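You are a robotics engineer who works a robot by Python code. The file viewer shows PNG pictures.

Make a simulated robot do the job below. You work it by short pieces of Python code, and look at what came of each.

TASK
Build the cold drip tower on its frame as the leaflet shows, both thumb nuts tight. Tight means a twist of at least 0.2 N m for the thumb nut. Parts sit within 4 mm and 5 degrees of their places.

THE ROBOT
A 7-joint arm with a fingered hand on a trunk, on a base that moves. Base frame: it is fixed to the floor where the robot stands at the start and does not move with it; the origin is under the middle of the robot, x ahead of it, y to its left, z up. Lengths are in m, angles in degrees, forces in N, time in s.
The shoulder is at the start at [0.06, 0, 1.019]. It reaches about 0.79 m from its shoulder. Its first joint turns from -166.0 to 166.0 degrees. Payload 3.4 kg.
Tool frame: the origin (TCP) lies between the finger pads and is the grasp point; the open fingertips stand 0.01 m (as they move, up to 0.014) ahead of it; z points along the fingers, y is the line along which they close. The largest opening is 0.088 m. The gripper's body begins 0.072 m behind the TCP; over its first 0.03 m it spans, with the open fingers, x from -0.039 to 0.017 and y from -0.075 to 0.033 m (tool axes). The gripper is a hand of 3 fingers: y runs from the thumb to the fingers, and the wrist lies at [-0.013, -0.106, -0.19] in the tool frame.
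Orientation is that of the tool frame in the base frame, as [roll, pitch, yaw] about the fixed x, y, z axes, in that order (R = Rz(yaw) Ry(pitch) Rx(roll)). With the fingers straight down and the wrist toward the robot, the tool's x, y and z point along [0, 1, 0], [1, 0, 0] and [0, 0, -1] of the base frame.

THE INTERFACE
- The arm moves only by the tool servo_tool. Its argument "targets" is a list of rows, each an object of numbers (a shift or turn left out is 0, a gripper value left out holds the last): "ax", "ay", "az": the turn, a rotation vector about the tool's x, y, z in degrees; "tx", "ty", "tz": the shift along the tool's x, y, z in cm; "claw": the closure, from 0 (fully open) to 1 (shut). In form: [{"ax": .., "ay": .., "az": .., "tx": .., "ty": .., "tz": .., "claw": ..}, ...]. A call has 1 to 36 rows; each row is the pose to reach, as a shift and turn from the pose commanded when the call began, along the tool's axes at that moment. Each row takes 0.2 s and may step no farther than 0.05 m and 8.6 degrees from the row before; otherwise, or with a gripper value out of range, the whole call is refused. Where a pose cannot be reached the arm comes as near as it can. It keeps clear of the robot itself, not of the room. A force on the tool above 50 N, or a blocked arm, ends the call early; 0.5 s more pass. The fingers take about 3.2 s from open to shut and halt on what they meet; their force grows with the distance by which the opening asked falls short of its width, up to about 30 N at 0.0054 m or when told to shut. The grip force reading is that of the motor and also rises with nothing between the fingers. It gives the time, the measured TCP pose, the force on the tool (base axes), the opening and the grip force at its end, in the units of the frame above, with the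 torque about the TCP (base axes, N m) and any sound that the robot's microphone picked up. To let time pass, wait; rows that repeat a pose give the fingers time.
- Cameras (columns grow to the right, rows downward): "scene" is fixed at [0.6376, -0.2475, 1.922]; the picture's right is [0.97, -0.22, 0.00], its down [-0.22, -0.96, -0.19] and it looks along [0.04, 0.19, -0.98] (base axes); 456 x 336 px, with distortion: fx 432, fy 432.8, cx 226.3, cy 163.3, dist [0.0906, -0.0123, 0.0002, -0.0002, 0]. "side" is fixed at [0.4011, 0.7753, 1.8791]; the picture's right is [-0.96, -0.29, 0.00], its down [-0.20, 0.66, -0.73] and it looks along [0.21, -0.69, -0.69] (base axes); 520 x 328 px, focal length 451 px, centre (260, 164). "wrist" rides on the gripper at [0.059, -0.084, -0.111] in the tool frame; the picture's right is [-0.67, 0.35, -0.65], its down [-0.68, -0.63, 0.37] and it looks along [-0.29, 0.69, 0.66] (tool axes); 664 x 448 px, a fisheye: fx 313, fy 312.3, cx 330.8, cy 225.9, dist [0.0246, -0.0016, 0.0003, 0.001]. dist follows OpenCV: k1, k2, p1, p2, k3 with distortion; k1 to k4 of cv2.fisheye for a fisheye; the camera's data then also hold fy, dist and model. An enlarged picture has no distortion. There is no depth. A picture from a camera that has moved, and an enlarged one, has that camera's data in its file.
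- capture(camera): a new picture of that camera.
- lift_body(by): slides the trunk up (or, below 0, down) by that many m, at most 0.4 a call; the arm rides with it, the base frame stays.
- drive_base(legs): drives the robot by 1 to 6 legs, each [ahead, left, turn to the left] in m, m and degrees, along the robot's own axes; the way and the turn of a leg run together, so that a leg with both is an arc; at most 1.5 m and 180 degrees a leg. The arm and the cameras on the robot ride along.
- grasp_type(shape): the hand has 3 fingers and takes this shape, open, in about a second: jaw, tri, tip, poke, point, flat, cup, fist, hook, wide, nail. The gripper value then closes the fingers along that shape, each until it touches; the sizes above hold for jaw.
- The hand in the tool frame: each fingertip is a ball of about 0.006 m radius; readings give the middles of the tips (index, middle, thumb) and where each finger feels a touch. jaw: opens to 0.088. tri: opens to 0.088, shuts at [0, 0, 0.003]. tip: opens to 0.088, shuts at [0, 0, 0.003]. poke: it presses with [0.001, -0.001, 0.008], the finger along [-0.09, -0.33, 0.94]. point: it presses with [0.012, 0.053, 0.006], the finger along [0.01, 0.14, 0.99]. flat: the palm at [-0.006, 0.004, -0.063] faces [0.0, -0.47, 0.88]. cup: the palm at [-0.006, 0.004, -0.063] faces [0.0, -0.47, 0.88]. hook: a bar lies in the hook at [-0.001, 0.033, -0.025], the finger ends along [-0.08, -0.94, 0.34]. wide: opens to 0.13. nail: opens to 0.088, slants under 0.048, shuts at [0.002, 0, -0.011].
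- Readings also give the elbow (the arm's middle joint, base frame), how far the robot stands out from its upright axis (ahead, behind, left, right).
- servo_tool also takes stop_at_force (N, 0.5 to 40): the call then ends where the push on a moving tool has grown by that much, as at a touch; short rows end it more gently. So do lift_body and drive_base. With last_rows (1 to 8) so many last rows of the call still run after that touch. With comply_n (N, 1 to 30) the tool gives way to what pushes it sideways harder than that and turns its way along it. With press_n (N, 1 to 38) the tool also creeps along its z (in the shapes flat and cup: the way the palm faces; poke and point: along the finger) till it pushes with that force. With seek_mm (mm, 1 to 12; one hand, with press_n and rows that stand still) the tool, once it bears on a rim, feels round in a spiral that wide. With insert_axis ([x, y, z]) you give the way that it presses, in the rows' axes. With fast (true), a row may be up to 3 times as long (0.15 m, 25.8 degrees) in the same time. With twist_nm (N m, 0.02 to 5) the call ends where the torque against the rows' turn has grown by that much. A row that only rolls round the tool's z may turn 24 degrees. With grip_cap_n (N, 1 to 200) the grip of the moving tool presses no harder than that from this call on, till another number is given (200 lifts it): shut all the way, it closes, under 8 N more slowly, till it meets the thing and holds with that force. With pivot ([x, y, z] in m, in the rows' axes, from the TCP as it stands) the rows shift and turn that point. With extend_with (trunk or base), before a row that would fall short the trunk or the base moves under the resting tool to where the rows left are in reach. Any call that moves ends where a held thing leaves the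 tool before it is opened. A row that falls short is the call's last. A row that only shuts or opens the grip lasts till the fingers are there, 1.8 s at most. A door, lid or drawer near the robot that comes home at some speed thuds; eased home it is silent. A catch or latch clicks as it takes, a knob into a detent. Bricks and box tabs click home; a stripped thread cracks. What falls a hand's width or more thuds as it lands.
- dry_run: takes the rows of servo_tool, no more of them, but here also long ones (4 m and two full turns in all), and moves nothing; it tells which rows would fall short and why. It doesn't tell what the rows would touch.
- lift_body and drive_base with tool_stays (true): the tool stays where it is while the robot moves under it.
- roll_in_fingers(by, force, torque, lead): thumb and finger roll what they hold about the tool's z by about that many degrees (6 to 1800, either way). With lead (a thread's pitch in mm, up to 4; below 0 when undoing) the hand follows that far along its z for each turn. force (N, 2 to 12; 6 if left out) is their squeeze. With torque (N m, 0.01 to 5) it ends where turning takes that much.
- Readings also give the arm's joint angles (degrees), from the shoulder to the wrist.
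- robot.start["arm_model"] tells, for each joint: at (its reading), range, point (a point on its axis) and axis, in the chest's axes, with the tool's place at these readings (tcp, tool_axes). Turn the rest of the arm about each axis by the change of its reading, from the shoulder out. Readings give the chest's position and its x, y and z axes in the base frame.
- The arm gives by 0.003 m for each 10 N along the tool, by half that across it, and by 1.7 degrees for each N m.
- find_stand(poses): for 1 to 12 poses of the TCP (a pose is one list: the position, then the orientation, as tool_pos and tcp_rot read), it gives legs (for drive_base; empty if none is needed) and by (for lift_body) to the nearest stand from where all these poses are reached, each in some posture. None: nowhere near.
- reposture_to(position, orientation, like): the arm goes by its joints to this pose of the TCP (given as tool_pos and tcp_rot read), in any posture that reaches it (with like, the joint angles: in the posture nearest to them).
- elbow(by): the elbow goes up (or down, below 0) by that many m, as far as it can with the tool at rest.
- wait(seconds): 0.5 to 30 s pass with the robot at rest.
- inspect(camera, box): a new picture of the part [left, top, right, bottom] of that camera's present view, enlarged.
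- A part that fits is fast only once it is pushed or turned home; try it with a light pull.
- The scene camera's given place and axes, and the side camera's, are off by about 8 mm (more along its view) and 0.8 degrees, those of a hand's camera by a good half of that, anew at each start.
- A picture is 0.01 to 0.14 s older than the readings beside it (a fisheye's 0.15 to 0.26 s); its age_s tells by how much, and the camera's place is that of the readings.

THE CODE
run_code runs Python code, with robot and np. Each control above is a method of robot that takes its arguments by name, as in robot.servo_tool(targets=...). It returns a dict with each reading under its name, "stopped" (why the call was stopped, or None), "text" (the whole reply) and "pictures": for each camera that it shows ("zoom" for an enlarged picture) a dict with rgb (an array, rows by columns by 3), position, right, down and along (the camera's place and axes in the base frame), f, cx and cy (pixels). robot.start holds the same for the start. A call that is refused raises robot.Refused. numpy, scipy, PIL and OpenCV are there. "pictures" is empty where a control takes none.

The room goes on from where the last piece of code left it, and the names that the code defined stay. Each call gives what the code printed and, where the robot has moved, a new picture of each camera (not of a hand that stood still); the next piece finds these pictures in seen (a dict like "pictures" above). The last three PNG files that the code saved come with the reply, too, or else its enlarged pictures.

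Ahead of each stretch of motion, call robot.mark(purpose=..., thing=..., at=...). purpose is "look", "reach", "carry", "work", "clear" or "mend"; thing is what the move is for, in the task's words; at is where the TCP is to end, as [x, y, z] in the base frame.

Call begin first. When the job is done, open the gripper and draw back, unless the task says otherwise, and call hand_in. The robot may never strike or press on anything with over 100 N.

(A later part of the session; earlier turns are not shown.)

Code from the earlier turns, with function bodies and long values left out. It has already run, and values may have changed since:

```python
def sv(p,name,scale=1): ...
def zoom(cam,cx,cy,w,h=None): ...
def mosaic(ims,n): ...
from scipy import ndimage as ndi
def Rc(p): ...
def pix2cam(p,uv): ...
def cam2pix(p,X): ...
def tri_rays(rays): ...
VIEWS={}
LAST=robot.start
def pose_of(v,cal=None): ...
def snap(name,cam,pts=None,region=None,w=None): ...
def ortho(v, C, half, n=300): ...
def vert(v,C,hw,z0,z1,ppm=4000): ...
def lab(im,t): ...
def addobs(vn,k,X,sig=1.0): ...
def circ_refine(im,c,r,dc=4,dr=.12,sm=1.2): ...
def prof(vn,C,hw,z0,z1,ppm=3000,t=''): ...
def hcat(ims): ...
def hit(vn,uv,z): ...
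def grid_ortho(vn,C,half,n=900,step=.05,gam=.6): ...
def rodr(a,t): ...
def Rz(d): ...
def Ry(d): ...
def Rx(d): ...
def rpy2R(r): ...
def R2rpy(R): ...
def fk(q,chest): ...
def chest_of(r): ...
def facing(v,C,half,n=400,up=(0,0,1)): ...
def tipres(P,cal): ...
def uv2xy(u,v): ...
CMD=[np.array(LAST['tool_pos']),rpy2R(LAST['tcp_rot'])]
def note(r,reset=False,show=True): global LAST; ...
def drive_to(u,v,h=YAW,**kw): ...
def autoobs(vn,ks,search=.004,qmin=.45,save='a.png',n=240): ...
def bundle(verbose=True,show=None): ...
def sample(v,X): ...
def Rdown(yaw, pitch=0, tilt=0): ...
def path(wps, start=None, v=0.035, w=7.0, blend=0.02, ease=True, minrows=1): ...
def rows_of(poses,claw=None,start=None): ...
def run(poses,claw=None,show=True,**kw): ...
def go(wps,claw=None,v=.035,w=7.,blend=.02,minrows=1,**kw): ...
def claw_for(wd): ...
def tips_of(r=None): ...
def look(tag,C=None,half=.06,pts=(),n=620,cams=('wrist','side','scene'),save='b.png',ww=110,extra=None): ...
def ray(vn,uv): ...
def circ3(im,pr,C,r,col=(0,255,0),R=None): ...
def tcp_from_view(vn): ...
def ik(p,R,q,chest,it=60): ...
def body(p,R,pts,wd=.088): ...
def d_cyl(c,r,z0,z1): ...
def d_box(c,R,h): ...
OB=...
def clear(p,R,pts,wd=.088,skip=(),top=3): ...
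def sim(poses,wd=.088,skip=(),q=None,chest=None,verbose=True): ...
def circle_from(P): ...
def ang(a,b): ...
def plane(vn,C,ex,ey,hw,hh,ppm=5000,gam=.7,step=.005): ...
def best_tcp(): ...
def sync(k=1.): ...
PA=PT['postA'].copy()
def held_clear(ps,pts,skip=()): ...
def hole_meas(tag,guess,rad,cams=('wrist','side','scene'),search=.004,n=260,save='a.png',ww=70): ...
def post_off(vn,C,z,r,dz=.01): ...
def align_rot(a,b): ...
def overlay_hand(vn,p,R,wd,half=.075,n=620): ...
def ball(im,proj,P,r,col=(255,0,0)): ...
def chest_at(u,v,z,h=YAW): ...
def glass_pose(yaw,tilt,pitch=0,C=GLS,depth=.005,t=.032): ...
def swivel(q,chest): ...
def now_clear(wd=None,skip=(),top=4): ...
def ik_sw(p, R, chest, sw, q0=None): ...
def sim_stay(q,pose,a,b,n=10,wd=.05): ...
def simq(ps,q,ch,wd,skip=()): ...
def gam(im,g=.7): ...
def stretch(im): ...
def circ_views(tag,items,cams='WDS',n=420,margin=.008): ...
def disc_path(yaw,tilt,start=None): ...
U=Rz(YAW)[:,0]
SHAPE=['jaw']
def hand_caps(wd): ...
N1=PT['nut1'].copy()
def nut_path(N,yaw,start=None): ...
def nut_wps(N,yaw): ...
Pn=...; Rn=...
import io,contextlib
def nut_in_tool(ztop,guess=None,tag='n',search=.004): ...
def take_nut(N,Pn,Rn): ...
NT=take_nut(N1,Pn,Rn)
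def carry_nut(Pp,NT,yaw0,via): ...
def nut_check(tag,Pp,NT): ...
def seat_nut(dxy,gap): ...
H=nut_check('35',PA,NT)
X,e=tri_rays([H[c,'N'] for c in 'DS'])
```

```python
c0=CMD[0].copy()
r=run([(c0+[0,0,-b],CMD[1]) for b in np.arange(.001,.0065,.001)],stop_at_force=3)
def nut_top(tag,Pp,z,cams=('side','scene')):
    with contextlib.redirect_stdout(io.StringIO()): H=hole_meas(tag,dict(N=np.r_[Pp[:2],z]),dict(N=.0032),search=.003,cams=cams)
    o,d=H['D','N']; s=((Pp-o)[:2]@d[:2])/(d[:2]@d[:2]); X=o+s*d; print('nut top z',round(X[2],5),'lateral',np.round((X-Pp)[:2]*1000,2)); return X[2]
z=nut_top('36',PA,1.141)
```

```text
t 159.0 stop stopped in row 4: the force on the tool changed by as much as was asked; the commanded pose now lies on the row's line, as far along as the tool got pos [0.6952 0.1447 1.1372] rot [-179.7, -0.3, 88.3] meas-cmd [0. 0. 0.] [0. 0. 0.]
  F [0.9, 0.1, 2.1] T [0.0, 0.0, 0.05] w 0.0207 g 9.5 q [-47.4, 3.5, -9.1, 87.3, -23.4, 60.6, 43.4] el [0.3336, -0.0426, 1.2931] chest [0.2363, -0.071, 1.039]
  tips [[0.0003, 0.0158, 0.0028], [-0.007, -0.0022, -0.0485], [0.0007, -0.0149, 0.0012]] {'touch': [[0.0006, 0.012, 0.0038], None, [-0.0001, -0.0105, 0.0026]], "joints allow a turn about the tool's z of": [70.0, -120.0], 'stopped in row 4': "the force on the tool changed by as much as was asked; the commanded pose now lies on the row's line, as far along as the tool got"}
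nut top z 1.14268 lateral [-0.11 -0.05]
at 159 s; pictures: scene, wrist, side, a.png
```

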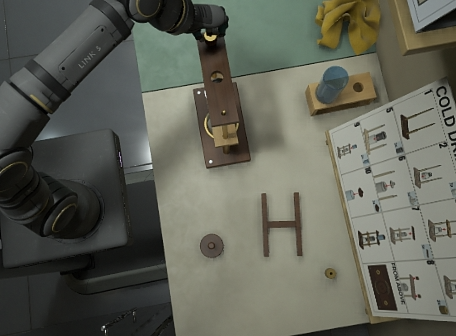

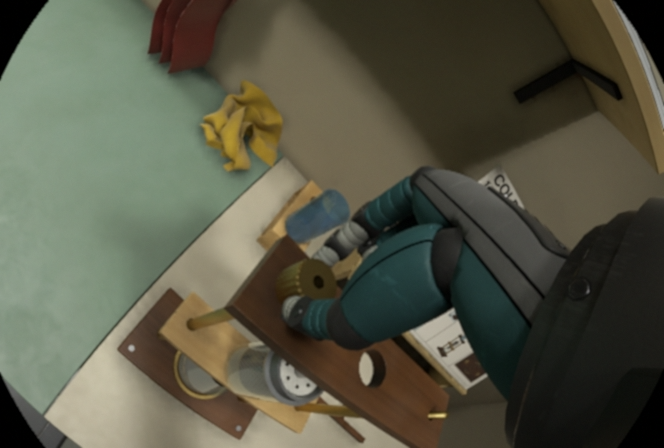

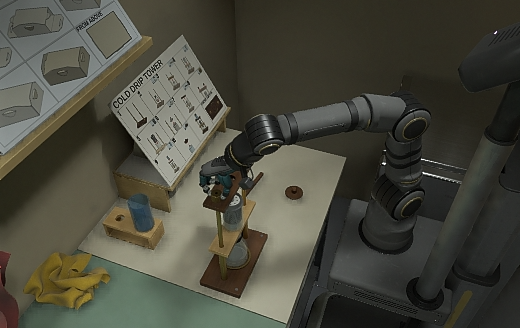

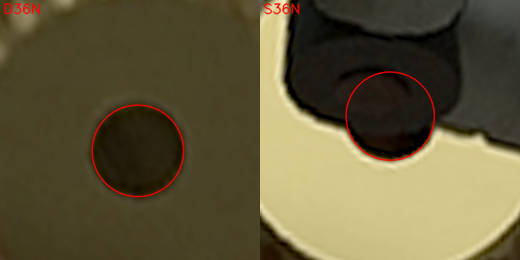

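```python
robot.mark(purpose='work',thing='thumb nut',at=[float(PA[0]),float(PA[1]),1.133])
r=note(robot.roll_in_fingers(by=720,lead=1.0,torque=0.28),reset=True); print(r['text'])
z=nut_top('37',PA,1.141)
look('37b',C=PA,half=.035,ww=120)
```

```text
t 196.9 stop None pos [0.6946 0.1451 1.1346] rot [-179.6, -0.4, 88.4] meas-cmd [0. 0. 0.] [0. 0. 0.]
  F [0.6, -0.4, 0.6] T [0.02, -0.01, -0.01] w 0.0243 g 0.0 q [-47.4, 3.4, -9.1, 87.7, -23.5, 60.3, 43.5] el [0.3336, -0.0426, 1.2931] chest [0.2364, -0.071, 1.039]
  tips [[0.008, 0.0178, 0.0022], [-0.0072, -0.0022, -0.0424], [-0.0077, -0.0178, 0.0043]] {'fingers rolled': 725.0, 'strokes': 19}
t: 196.9
tool_pos: [0.6946, 0.1451, 1.1346]
tcp_rot: [-179.6, -0.4, 88.4]
wrist_force: [0.6, -0.4, 0.6]
ft_torque: [0.02, -0.01, -0.01]
width: 0.0243
grip_force: 0.0
shape: tip
fingertips: [[0.008, 0.0178, 0.0022], [-0.0072, -0.0022, -0.0424], [-0.0077, -0.0178, 0.0043]]
joint angles: [-47.4, 3.4, -9.1, 87.7, -23.5, 60.3, 43.5]
elbow: [0.3336, -0.0426, 1.2931]
trunk travel left (down, up): [-0.512, 0.078]
robot x, y, heading: [0.2353, -0.0721, -3.5]
stands out: [0.486, 0.266, 0.317, 0.276]
chest position: [0.2364, -0.071, 1.039]
chest axes: [[0.9984, -0.0572, 0.0005], [0.0572, 0.9984, -0.0009], [-0.0004, 0.0009, 1.0]]
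fingers rolled: 725.0
strokes: 19
nut top z 1.14001 lateral [-0.08 -0.04]
at 197 s; pictures: scene, wrist, side, a.png, b.png
```

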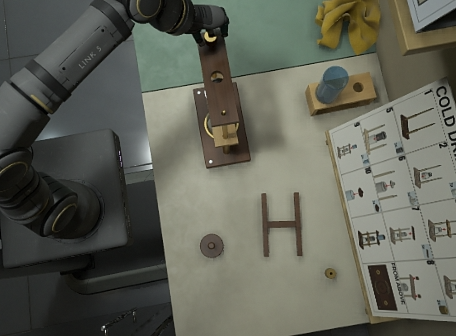

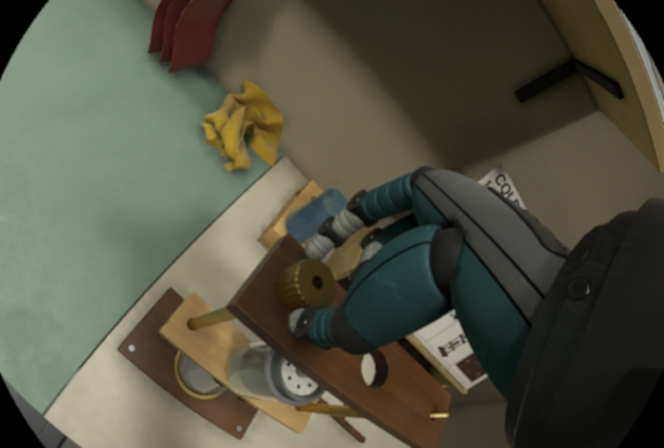

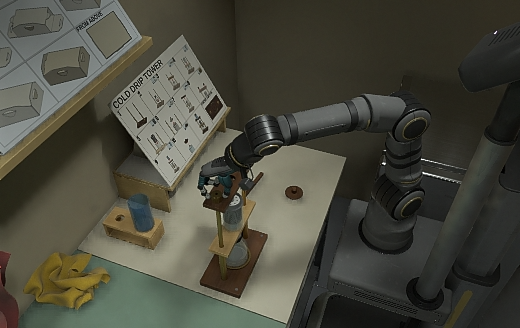

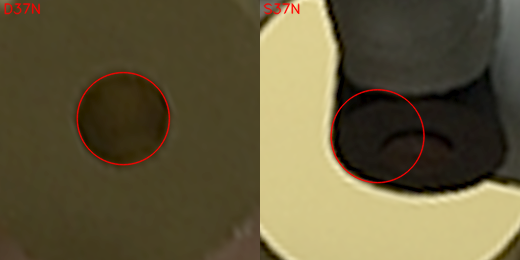

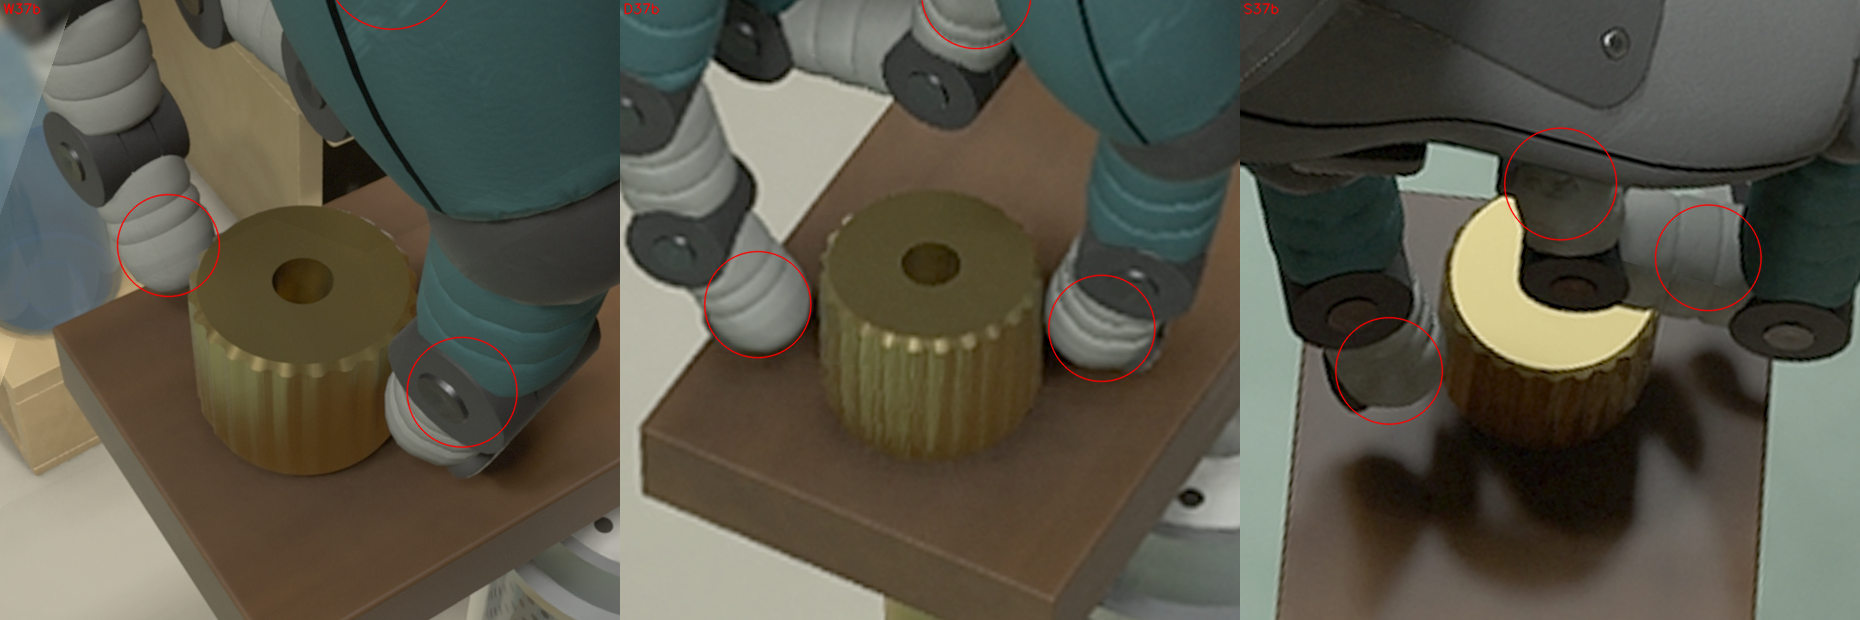

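```python
r=note(robot.roll_in_fingers(by=900,lead=1.25,torque=0.28),reset=True); print(r['text'])
z=nut_top('38',PA,1.139)
look('38b',C=PA,half=.035,ww=120)
```

```text
t 266.2 stop the grip shut on nothing pos [0.7091 0.1496 1.1324] rot [179.7, -0.9, 18.0] meas-cmd [0. 0. 0.] [0. 0. 0.]
  F [2.8, 0.5, -0.7] T [-0.02, 0.03, -0.02] w 0.0 g 19.8 q [-48.2, 38.8, -8.5, 38.8, -32.4, 112.1, 99.9] el [0.4344, 0.0538, 1.2226] chest [0.2367, -0.0703, 1.0395]
  tips [[0.0004, 0.0059, 0.0032], [-0.0077, -0.0024, -0.044], [0.0033, -0.0013, 0.0009]] {'mean force': [3.43, 0.21, 0.18], 'fingers rolled': 687.0, 'strokes': 19}
t: 266.2
tool_pos: [0.7091, 0.1496, 1.1324]
tcp_rot: [179.7, -0.9, 18.0]
wrist_force: [2.8, 0.5, -0.7]
mean force: [3.43, 0.21, 0.18]
ft_torque: [-0.02, 0.03, -0.02]
width: 0.0
grip_force: 19.8
shape: tip
fingertips: [[0.0004, 0.0059, 0.0032], [-0.0077, -0.0024, -0.044], [0.0033, -0.0013, 0.0009]]
joint angles: [-48.2, 38.8, -8.5, 38.8, -32.4, 112.1, 99.9]
elbow: [0.4344, 0.0538, 1.2226]
trunk travel left (down, up): [-0.512, 0.078]
robot x, y, heading: [0.2352, -0.0721, -3.5]
stands out: [0.493, 0.266, 0.403, 0.276]
chest position: [0.2367, -0.0703, 1.0395]
chest axes: [[0.9984, -0.0571, -0.0002], [0.0571, 0.9984, -0.0014], [0.0003, 0.0014, 1.0]]
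fingers rolled: 687.0
strokes: 19
stopped: the grip shut on nothing
nut top z 1.1385 lateral [-0.1  -0.05]
at 266 s; pictures: scene, wrist, side, a.png, b.png
```

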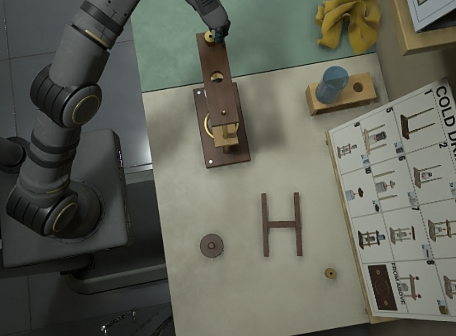

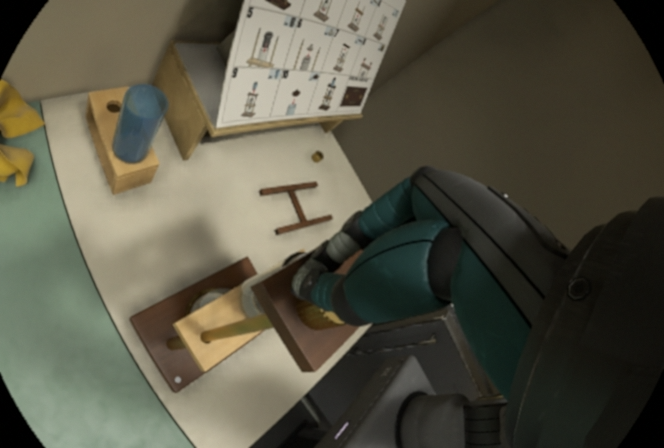

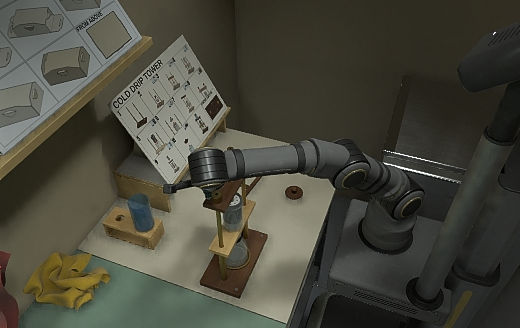

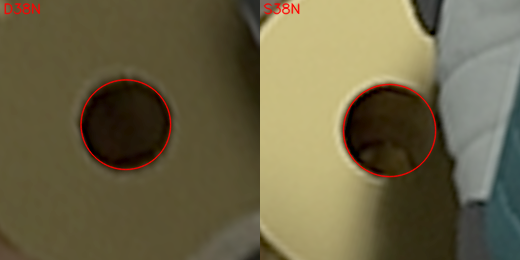

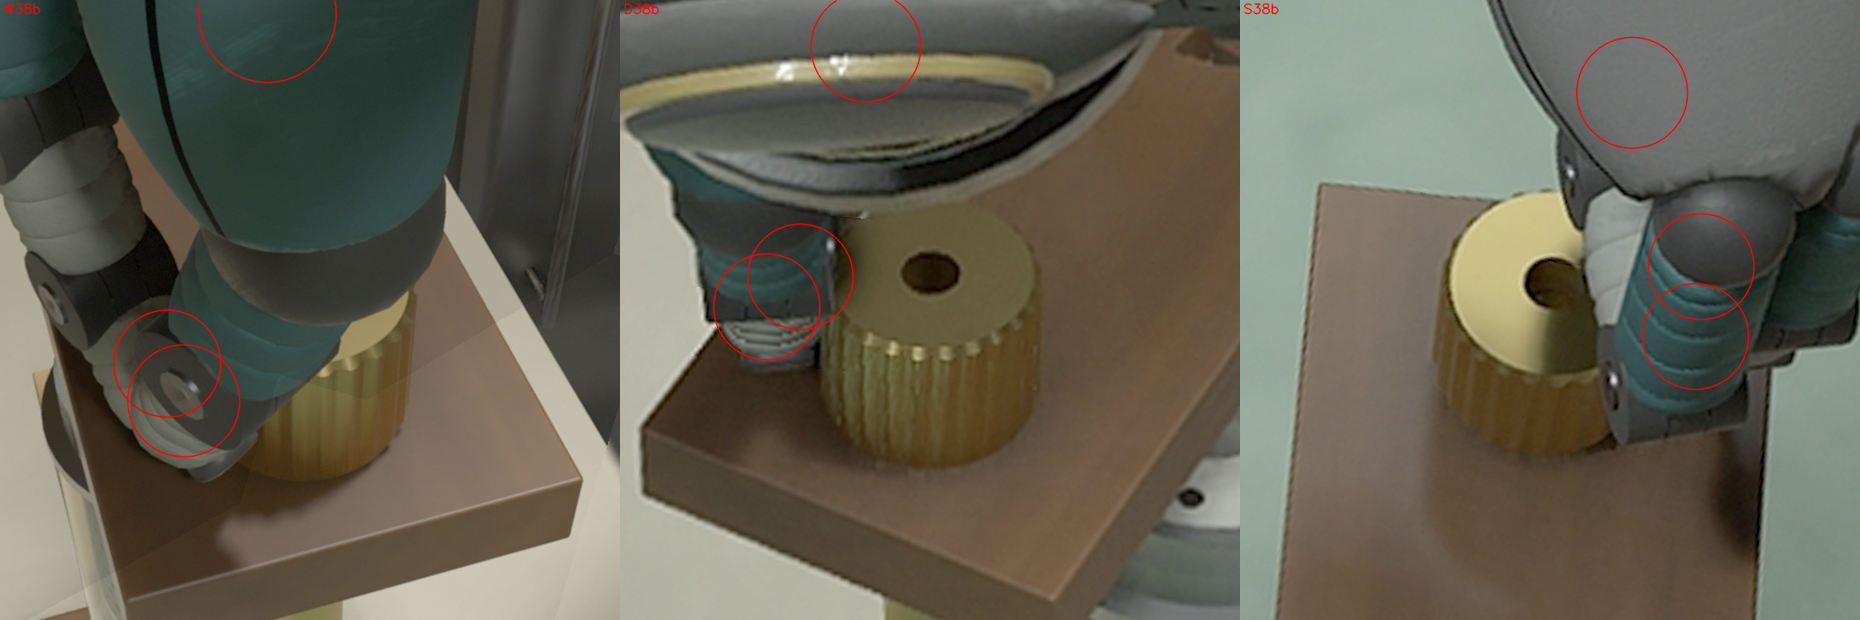

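```python
sync(); c0=CMD[0].copy(); OB['nutA']=d_cyl(PA,.0125,1.118,1.1385)
Rw=Rdown(120); Gw=np.r_[PA[:2],1.1325]+Rw@[.002,0,0]
robot.mark(purpose='mend',thing='thumb nut',at=[float(x) for x in Gw])
ps=path([(c0+[.004,.001,.002],None,.004),(c0+[.003,.001,.03],None,.014),(Gw+[0,0,.033],Rw)],blend=.01,w=8)
q,d,e=sim(ps,.01,['nutA','postA','dshelf']); assert e<.001
r=run(ps,claw_for(.012))
r=note(robot.grasp_type(shape='jaw'),show=False); SHAPE[0]='jaw'; sync()
ps=path([(Gw,Rw)],v=.009); r=run(ps,claw_for(.038),stop_at_force=4)
nt=nut_in_tool(1.1385,np.r_[PA[:2],1.1385]); print(nt)
look('39',C=PA,half=.04,ww=120)
```

```text
rows 18 ik err 0.0042 q [-80.    2.1 -51.4  84.5   5.   57.2  -5.4] elbow [ 0.3309 -0.0498  1.2992] [(0.0837, 'glassT', 'index', 0), (0.0875, 'knob', 'index', 0), (0.1169, 'postB', 'middle', 0), (0.1745, 'lshelf', 'index', 0)]
Traceback (most recent call last):
  File "code67", line 6, in <module>
    q,d,e=sim(ps,.01,['nutA','postA','dshelf']); assert e<.001
                                                        ^^^^^^
AssertionError
at 266 s; pictures: none, as the robot has not moved
```

```python
ps=path([(c0+[.004,.001,.002],Rdown(20),.004),(c0+[.004,.001,.026],Rdown(36),.014),(Gw+[0,0,.033],Rw)],blend=.01,w=8)
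q,d,e=sim(ps,.01,['nutA','postA','dshelf']); assert e<.001
r=run(ps,claw_for(.012))
r=note(robot.grasp_type(shape='jaw'),show=False); SHAPE[0]='jaw'; sync()
ps=path([(Gw,Rw)],v=.009); r=run(ps,claw_for(.038),stop_at_force=4)
nt=nut_in_tool(1.1385,np.r_[PA[:2],1.1385]); print(nt)
look('39',C=PA,half=.04,ww=120)
```

```text
rows 16 ik err 0.0 q [-33.5   1.4  -3.5  84.5   2.4  57.1  -3.9] elbow [ 0.3337 -0.0554  1.2993] [(0.0837, 'glassT', 'index', 0), (0.0875, 'knob', 'index', 0), (0.117, 'postB', 'middle', 0), (0.1745, 'lshelf', 'index', 0)]
t 270.1 stop None pos [0.6926 0.1463 1.1678] rot [179.9, 0.0, 120.1] meas-cmd [-1.  -0.7  2.3] [ 0.05 -0.09  0.1 ]
  F [0.2, 1.0, -0.9] T [-0.01, -0.02, 0.03] w 0.0103 g 0.1 q [-32.7, 1.8, -2.8, 83.6, 2.6, 57.7, -4.1] el [0.3337, -0.0572, 1.2987] chest [0.2362, -0.072, 1.0389]
  tips [[0.0005, 0.0118, 0.0042], [-0.0077, -0.0027, -0.0396], [0.0, -0.0123, 0.0034]] {"joints allow a turn about the tool's z of": [90.0, -80.0]}
t 273.1 stop None pos [0.6925 0.1471 1.1318] rot [-180.0, -0.2, 120.1] meas-cmd [-1.1  0.1 -0.7] [0.17 0.1  0.1 ]
  F [-0.1, -0.3, -0.7] T [-0.03, -0.01, -0.01] w 0.0379 g 0.0 q [-32.6, 0.6, -2.5, 91.5, 2.7, 50.9, -4.2] el [0.3286, -0.0619, 1.2974] chest [0.2362, -0.072, 1.0389]
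  tips [[0.0049, 0.0249, 0.0038], [-0.0091, 0.025, 0.0039], [0.0001, -0.0242, 0.001]] {"joints allow a turn about the tool's z of": [100.0, -90.0]}
[-0.0022  0.0008 -0.0068]
at 273 s; pictures: scene, wrist, side, c.png, b.png
```

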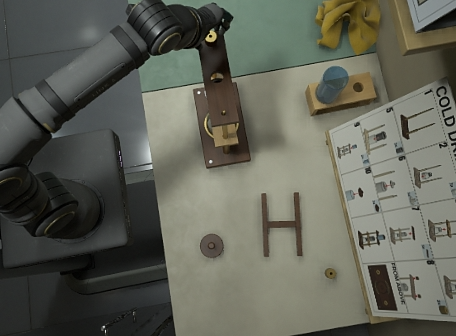

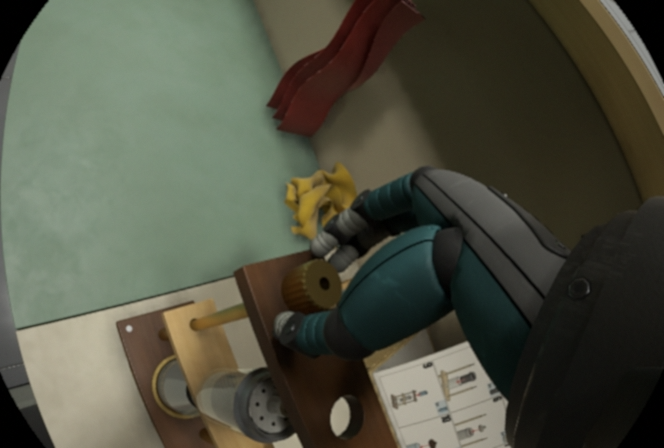

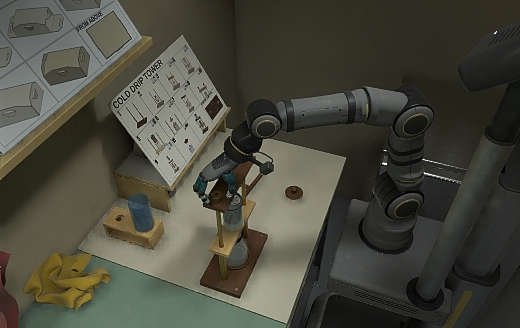

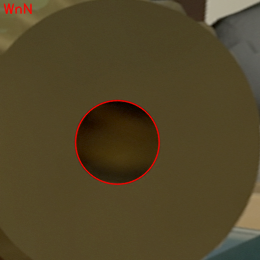

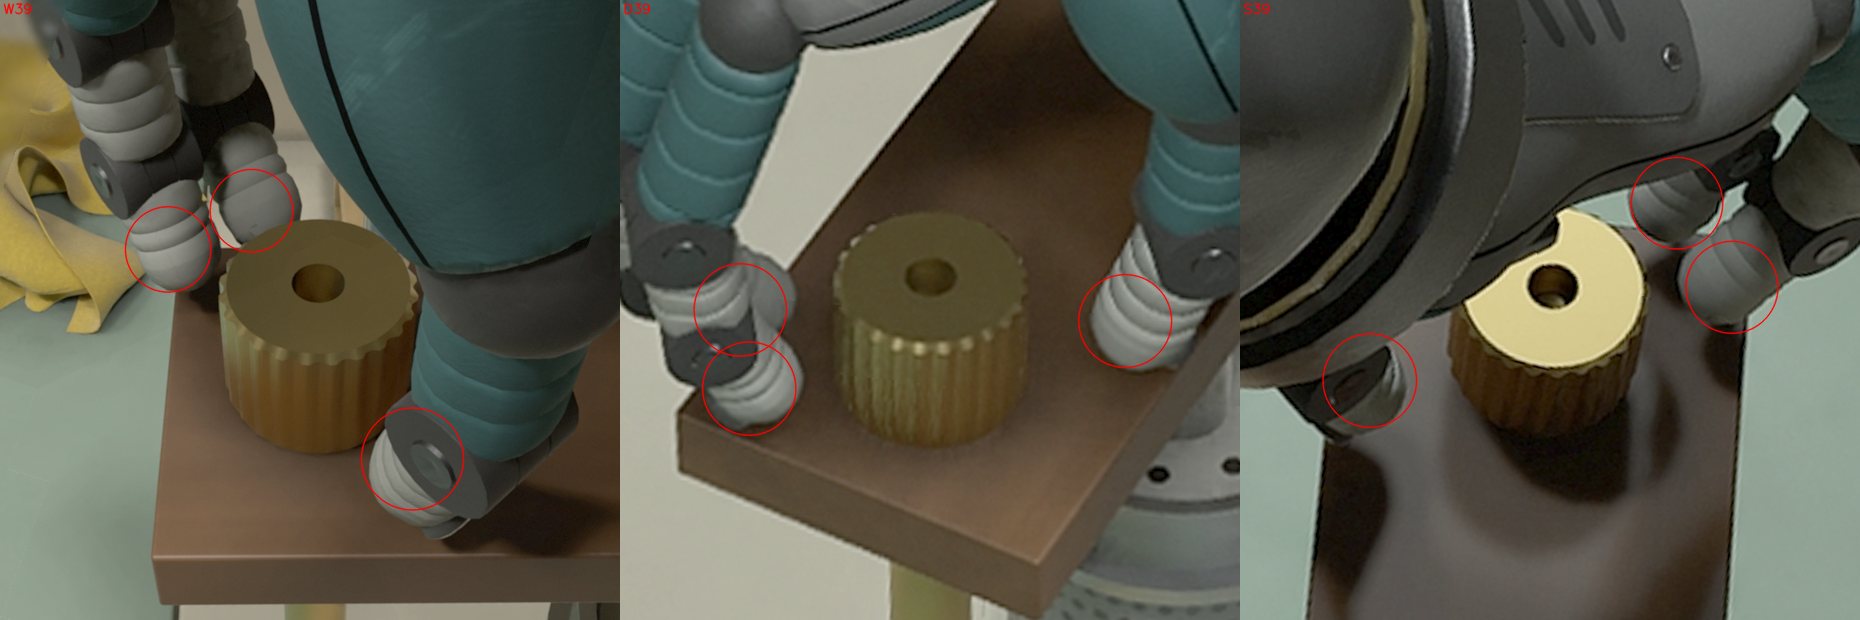

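```python
def knurl(tag,Pp):
    v=snap('K'+tag,'side',pts=[Pp]); a=np.radians(np.linspace(50,180,260))
    X=np.zeros((12,len(a),3)); X[...,0]=Pp[0]+.0122*np.cos(a); X[...,1]=Pp[1]+.0122*np.sin(a); X[...,2]=np.linspace(1.1365,1.1385,12)[:,None]
    s=sample(v,X).astype(float).sum(2).mean(0); s-=ndi.gaussian_filter1d(s,15); s*=np.hanning(len(s))
    out={n:np.sum(s*np.exp(-1j*n*(a-np.radians(115)))) for n in range(18,34)}; n=max(out,key=lambda k:abs(out[k]))
    return n,round(float(-np.degrees(np.angle(out[24]))/24),1)
def axis_torque(r,Pp):
    F=np.array(r.get('mean force',r['wrist_force'])); d=np.array(r['tool_pos'])-Pp
    return r['ft_torque'][2]+d[0]*F[1]-d[1]*F[0]
def turn(Pp,deg,step=3,piv=(-.002,.0003,0),**kw):
    c=CMD[0]+CMD[1]@np.array(piv); n=int(np.ceil(abs(deg)/step))
    ps=[(c+Rz(-a)@(CMD[0]-c),Rz(-a)@CMD[1]) for a in np.linspace(0,deg,n+1)[1:]]
    r=run(ps,**kw); print('   torque about the post',round(axis_torque(r,Pp),3),[k for k in r if 'sound' in k]); return r
robot.mark(purpose='work',thing='thumb nut',at=[float(x) for x in Gw])
print(knurl('a',PA))
r=run([tuple(CMD)]*3,1,grip_cap_n=28); print(knurl('a',PA))
r=turn(PA,45,twist_nm=.27); print(knurl('a',PA))
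look('40',C=PA,half=.04,ww=120)
```

```text
(25, -6.4)
t 275.1 stop None pos [0.6939 0.1486 1.131 ] rot [180.0, -0.1, 120.2] meas-cmd [ 0.3  1.6 -1.5] [0.09 0.05 0.2 ]
  F [-0.5, 1.8, 0.5] T [-0.01, -0.03, 0.02] w 0.0149 g 28.2 q [-32.6, 0.7, -2.5, 91.4, 2.7, 50.9, -4.2] el [0.3307, -0.058, 1.3005] chest [0.2362, -0.0716, 1.0388]
  tips [[0.0059, 0.0128, 0.003], [-0.0103, 0.0158, 0.003], [0.0018, -0.0138, 0.0012]] {'mean force': [0.38, 0.85, -0.11], 'touch': [[0.0045, 0.0115, 0.0034], [-0.0086, 0.0125, 0.0029], [-0.0002, -0.0097, 0.0018]], "joints allow a turn about the tool's z of": [100.0, -90.0]}
(25, -6.4)
t 278.5 stop stopped in row 11: the torque grew by the amount asked; the commanded pose is now the measured one pos [0.6988 0.1529 1.1301] rot [179.4, -0.3, 89.7] meas-cmd [0. 0. 0.] [0. 0. 0.]
  F [11.8, 5.2, -3.3] T [0.03, 0.04, 0.08] w 0.0128 g 27.9 q [-37.6, 3.5, 1.6, 88.5, -24.8, 58.5, 43.9] el [0.3357, -0.0465, 1.297] chest [0.238, -0.0704, 1.0388]
  tips [[0.0036, 0.0072, 0.0025], [-0.0096, 0.0121, 0.0026], [0.0099, 0.0049, -0.0056]] {'touch': [[0.0026, 0.006, 0.0022], [-0.0096, 0.0093, 0.0036], None], "joints allow a turn about the tool's z of": [70.0, -130.0], 'stopped in row 11': 'the torque grew by the amount asked; the commanded pose is now the measured one'}
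   torque about the post 0.012 []
(22, -6.6)
at 279 s; pictures: scene, wrist, side, b.png
```

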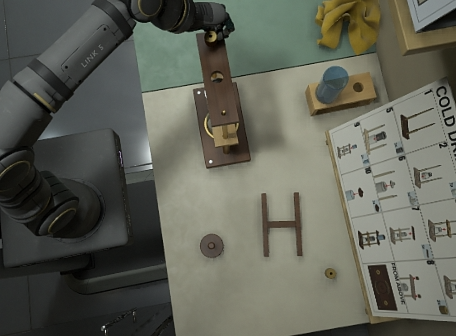

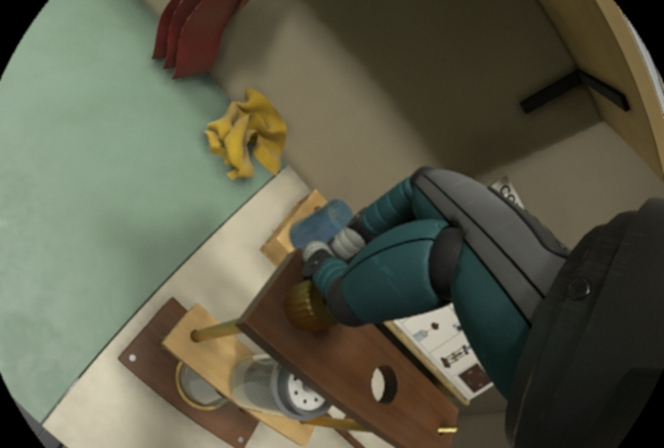

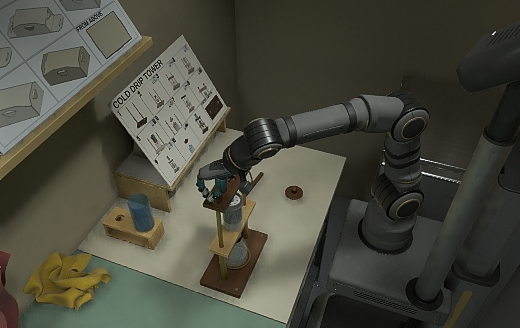

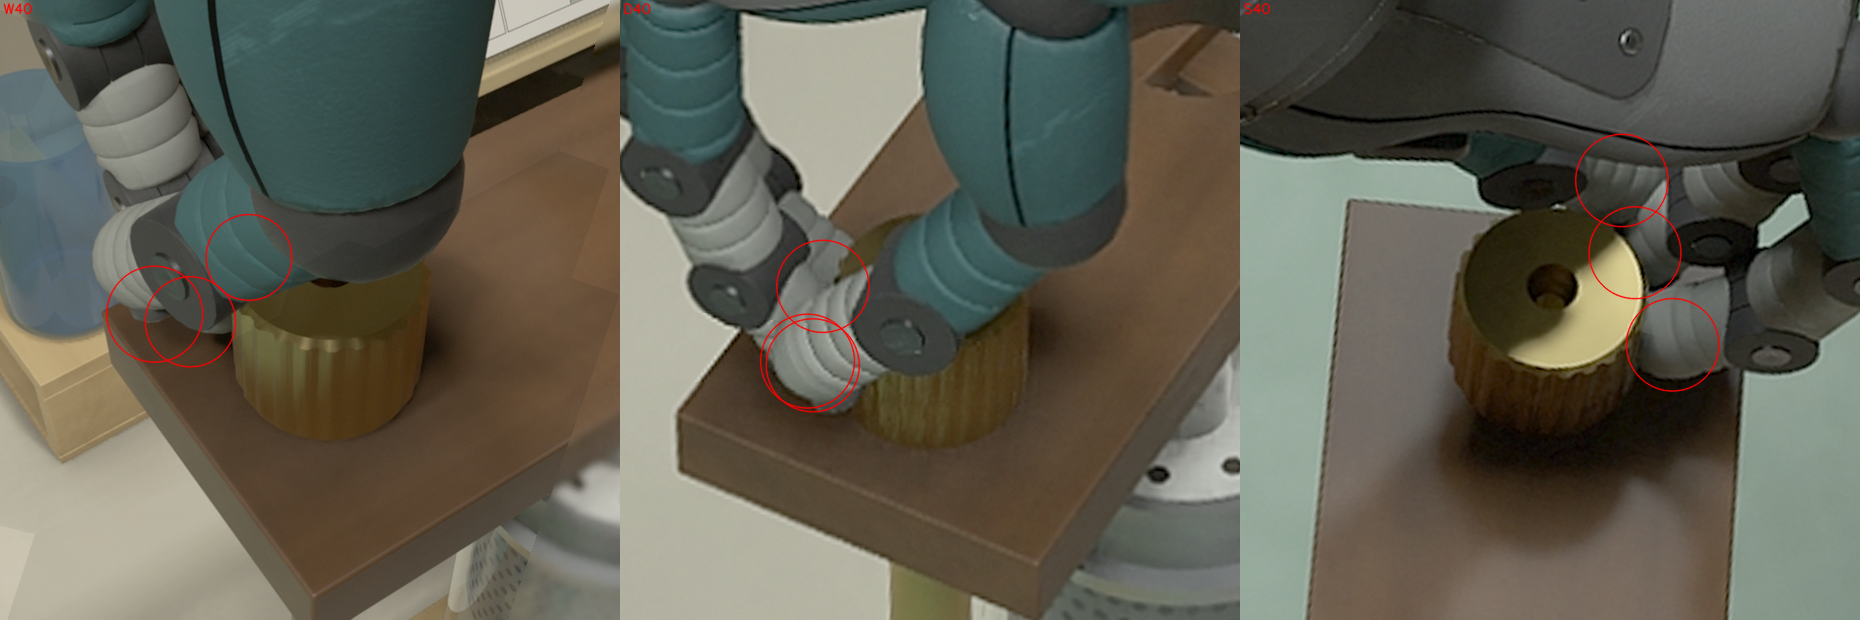

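```python
robot.mark(purpose='mend',thing='thumb nut',at=[float(PA[0]),float(PA[1]),1.155])
c0=CMD[0].copy()
r=run([(c0+[0,.002,.002],CMD[1]),(c0+[0,.002,.01],CMD[1]),(c0+[-.002,-.002,.02],CMD[1]),(np.r_[PA[:2],1.156],CMD[1])],[claw_for(.022),claw_for(.03),claw_for(.038),claw_for(.038)])
snap('S41','scene',pts=[PA]);snap('D41','side',pts=[PA])
def polar(vn,Pp,z0=1.132,z1=1.141,a0=0,a1=360):
    a=np.radians(np.arange(a0,a1,.2)); zz=np.linspace(z1,z0,110)
    X=np.zeros((len(zz),len(a),3)); X[...,0]=Pp[0]+.0122*np.cos(a); X[...,1]=Pp[1]+.0122*np.sin(a); X[...,2]=zz[:,None]
    im=stretch(sample(VIEWS[vn],X))
    for x in range(0,im.shape[1],75): im[:8,x]=(255,0,0)
    return lab(im,'   '+vn)
sv(np.concatenate([hcat([polar('D'+t,PA,a0=30,a1=200),polar('S'+t,PA,a0=180,a1=350)]) for t in ('38b','39','40','41')]),'a.png')
```

```text
t 280.7 stop None pos [0.6883 0.1418 1.1572] rot [179.6, -0.4, 89.5] meas-cmd [-6.3 -3.5  1.2] [ 0.1  0.2 -0.2]
  F [-1.0, -0.4, -0.6] T [-0.04, 0.05, 0.04] w 0.0391 g 0.1 q [-37.2, 1.8, 1.5, 85.5, -23.3, 62.8, 41.2] el [0.3277, -0.052, 1.2983] chest [0.2364, -0.0718, 1.0392]
  tips [[0.0052, 0.025, 0.0026], [-0.0091, 0.0248, 0.0031], [0.0004, -0.0273, 0.0023]] {"joints allow a turn about the tool's z of": [70.0, -120.0]}
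at 281 s; pictures: scene, wrist, side, a.png
```

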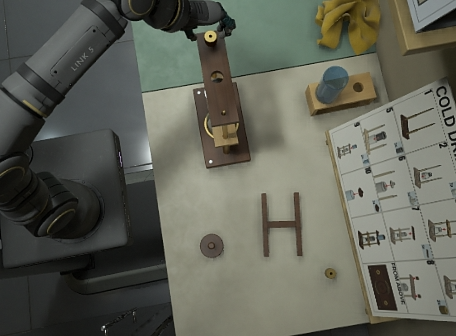

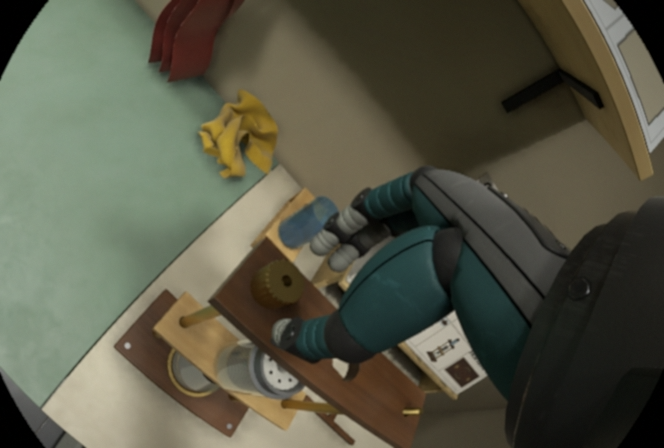

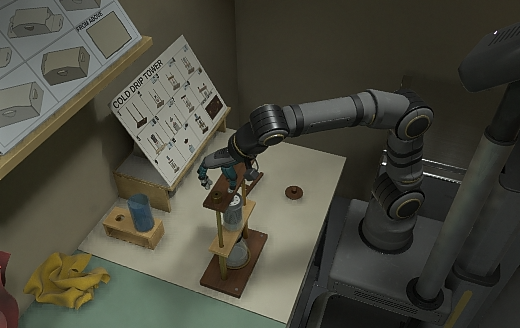

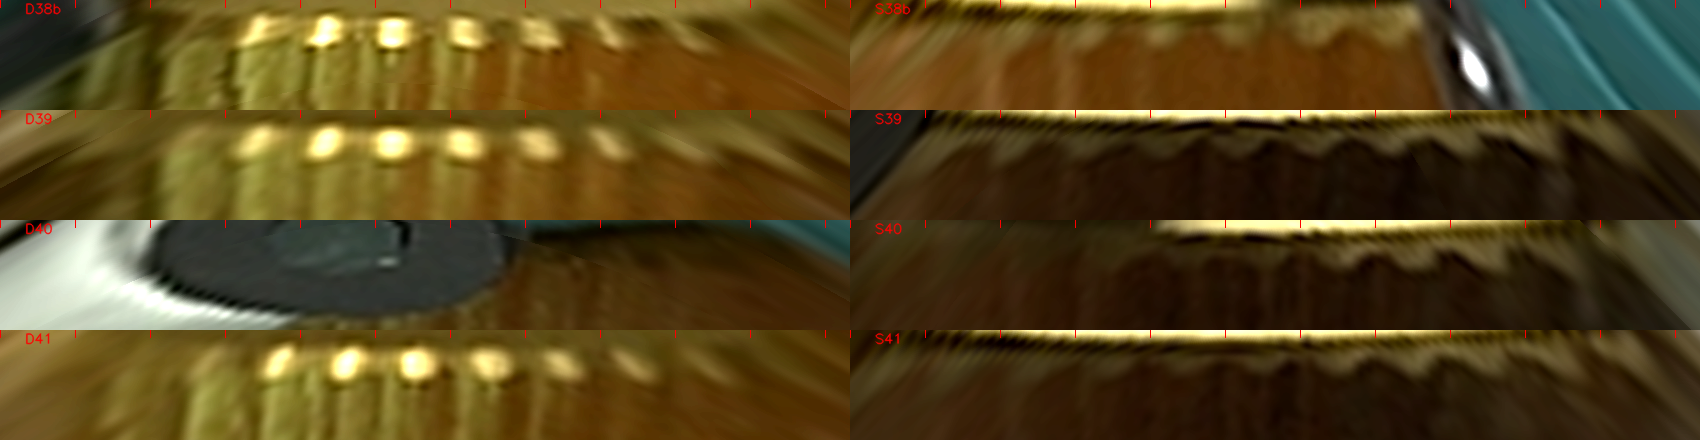

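```python
sync(); Rw=Rdown(100); Gw=np.r_[PA[:2],1.1318]+Rw@[.0003,0,0]
robot.mark(purpose='work',thing='thumb nut',at=[float(x) for x in Gw])
r=run(path([(Gw+[0,0,.016],Rw),(Gw,Rw)],v=.008,w=6,blend=.005),stop_at_force=4)
nt=nut_in_tool(1.1385,np.r_[PA[:2],1.1385]); print(nt)
P=CMD[0]+CMD[1]@np.array([nt[0]+.0003,nt[1]-.0005,0]) if np.hypot(nt[0]+.0003,nt[1]-.0005)>.0006 else CMD[0]
r=run([(P,CMD[1])]*3,[claw_for(.038),1,1],grip_cap_n=28); print(knurl('a',PA),nut_in_tool(1.1385,np.r_[PA[:2],1.1385]))
r=turn(PA,8,step=2,piv=(-.0008,.0005,0),twist_nm=.23); print(knurl('a',PA),nut_in_tool(1.1385,np.r_[PA[:2],1.1385]))
look('42',C=PA,half=.04,ww=120)
```

```text
t 282.4 stop None pos [0.6958 0.1458 1.1327] rot [-179.9, -0.2, 100.2] meas-cmd [1.3 0.3 0.9] [0.18 0.13 0.2 ]
  F [-0.2, -0.2, 0.3] T [0.0, -0.02, 0.01] w 0.039 g 0.1 q [-35.0, 1.4, 0.6, 90.6, -16.1, 54.1, 27.8] el [0.3336, -0.0546, 1.2988] chest [0.2364, -0.0717, 1.0393]
  tips [[0.0052, 0.025, 0.0026], [-0.0091, 0.0248, 0.0031], [0.0006, -0.0261, 0.0021]] {"joints allow a turn about the tool's z of": [80.0, -110.0]}
[ 0.0003 -0.0012 -0.0057]
t 284.5 stop None pos [0.6934 0.1461 1.1295] rot [-179.9, -0.2, 100.1] meas-cmd [ 0.6  0.3 -2.3] [0.18 0.13 0.1 ]
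  F [0.4, 0.7, -1.0] T [0.04, -0.02, -0.01] w 0.0165 g 19.4 q [-35.1, 1.2, 0.7, 91.1, -16.2, 53.9, 28.0] el [0.3279, -0.0537, 1.2996] chest [0.2365, -0.0717, 1.0392]
  tips [[0.0062, 0.0139, 0.0032], [-0.0084, 0.014, 0.004], [-0.0003, -0.0153, 0.0021]] {'mean force': [0.8, 0.64, -0.05], 'touch': [[0.0042, 0.0117, 0.003], [-0.0065, 0.0106, 0.0041], [-0.0005, -0.0109, 0.0025]], "joints allow a turn about the tool's z of": [80.0, -110.0]}
(25, -1.8) [-0.0008  0.0006 -0.007 ]
t 285.9 stop None pos [0.6946 0.1472 1.1326] rot [179.9, -0.1, 92.2] meas-cmd [1.7 1.3 0.8] [ 0.1 -0.1  0.2]
  F [0.2, 4.3, -0.5] T [0.01, -0.03, 0.09] w 0.015 g 20.6 q [-36.5, 2.4, 1.7, 89.7, -22.6, 57.5, 39.8] el [0.3346, -0.0497, 1.2971] chest [0.2364, -0.0713, 1.0393]
  tips [[0.0081, 0.0119, 0.002], [-0.0084, 0.014, 0.004], [-0.0023, -0.0138, 0.0021]] {'touch': [[0.0053, 0.0101, 0.002], [-0.0079, 0.0103, 0.003], [-0.0025, -0.0102, 0.0013]], "joints allow a turn about the tool's z of": [80.0, -120.0]}
   torque about the post 0.09 []
(25, -1.8) [-0.0004  0.0002 -0.0074]
at 286 s; pictures: scene, wrist, side, c.png, b.png
```

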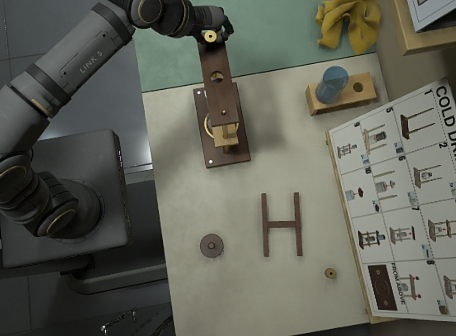

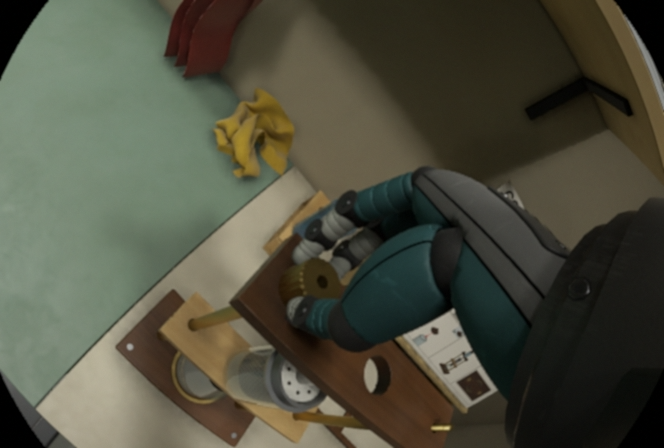

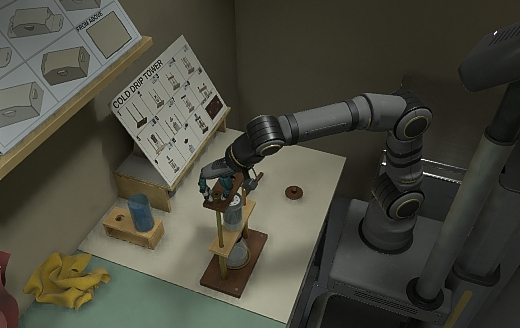

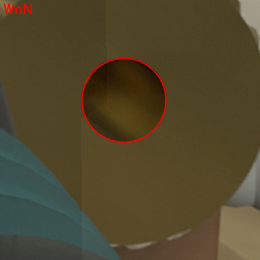

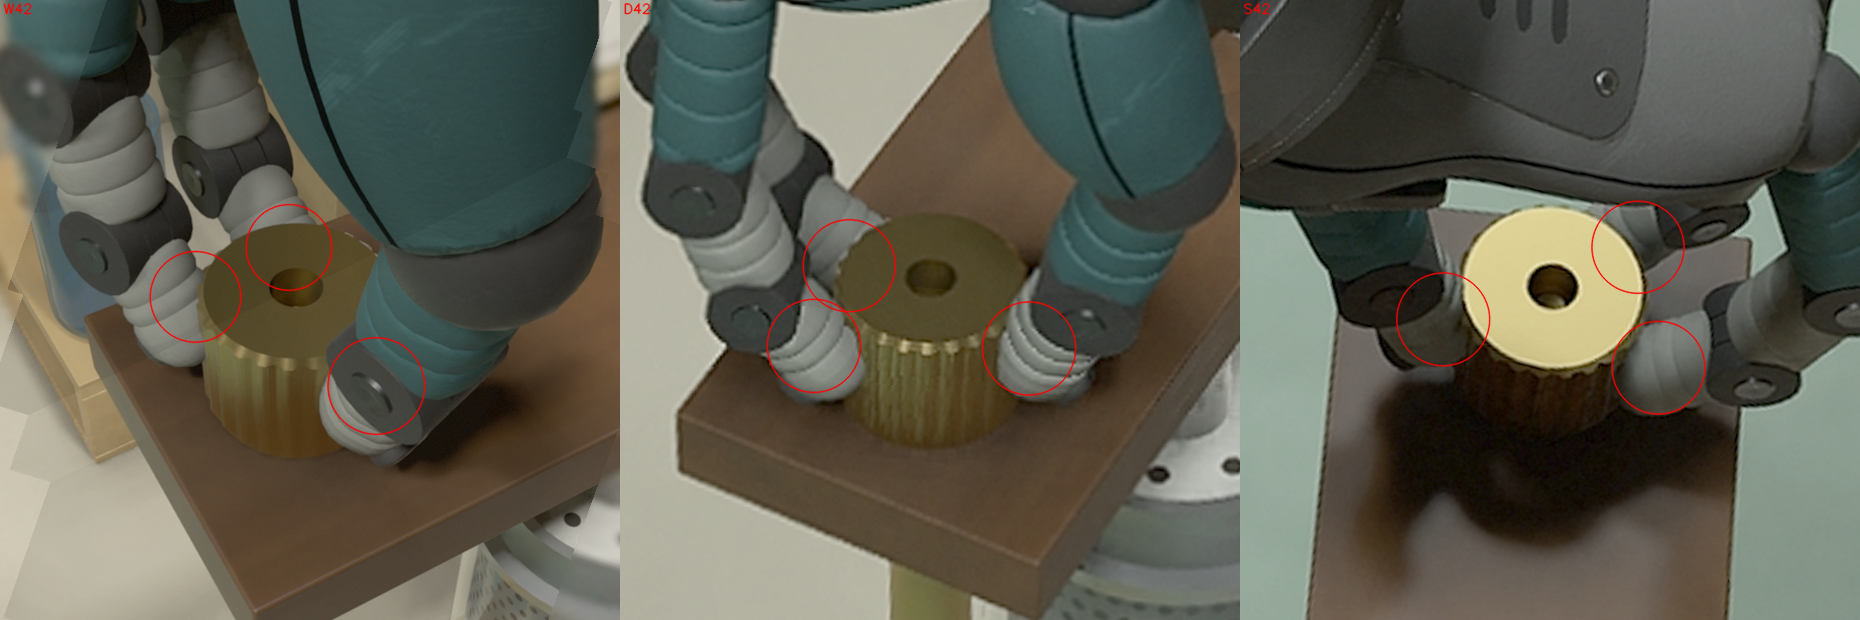

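```python
r=turn(PA,6,step=2,piv=(-.0008,-.008,0),twist_nm=.15,claw=1,grip_cap_n=30); print(knurl('a',PA),nut_in_tool(1.1385,np.r_[PA[:2],1.1385]))
```

```text
t 287.9 stop stopped in row 3: the torque grew by the amount asked; the commanded pose is now the measured one pos [0.6934 0.1474 1.1308] rot [179.8, -0.3, 86.8] meas-cmd [0. 0. 0.] [0. 0. 0.]
  F [-2.7, -0.5, 0.2] T [-0.02, -0.02, 0.14] w 0.0138 g 29.8 q [-37.6, 3.5, 2.2, 88.4, -26.2, 60.4, 47.3] el [0.337, -0.0484, 1.2974] chest [0.2361, -0.0718, 1.0392]
  tips [[0.0081, 0.0119, 0.002], [-0.0101, 0.0144, 0.0026], [-0.0023, -0.0138, 0.0021]] {'touch': [[0.0061, 0.0097, 0.0021], [-0.0091, 0.0121, 0.0027], [-0.0012, -0.0109, 0.0021]], "joints allow a turn about the tool's z of": [70.0, -130.0], 'stopped in row 3': 'the torque grew by the amount asked; the commanded pose is now the measured one'}
   torque about the post 0.146 []
(25, -4.2) [-0.0047  0.0007 -0.0066]
at 288 s; pictures: scene, wrist, side, c.png
```

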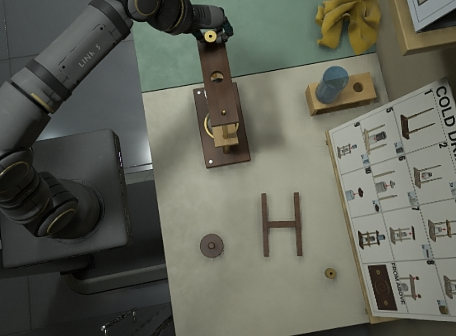

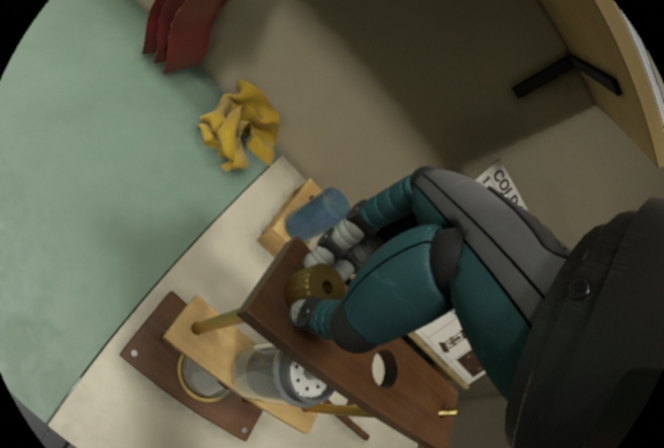

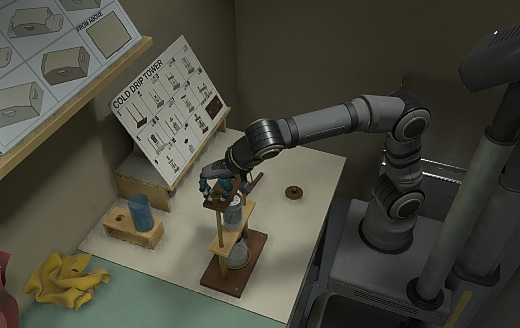

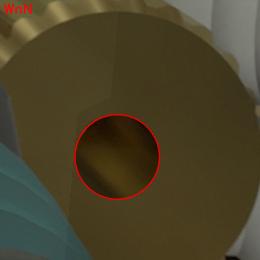

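```python
look('43',C=PA,half=.04,ww=120)
p,R=best_tcp(); print(p,R.T@(np.r_[PA[:2],1.1385]-p), tcp_from_view('W43')[0],tcp_from_view('W42')[0])
sv(np.concatenate([hcat([polar('D'+t,PA,a0=30,a1=200),polar('S'+t,PA,a0=180,a1=350)]) for t in ('41','42','43')]),'a.png')
```

```text
[0.6933 0.1477 1.1315] [-0.0023  0.0015 -0.007 ] [0.6932 0.1478 1.1319] [0.6939 0.148  1.1311]
at 288 s; pictures: b.png, a.png
```

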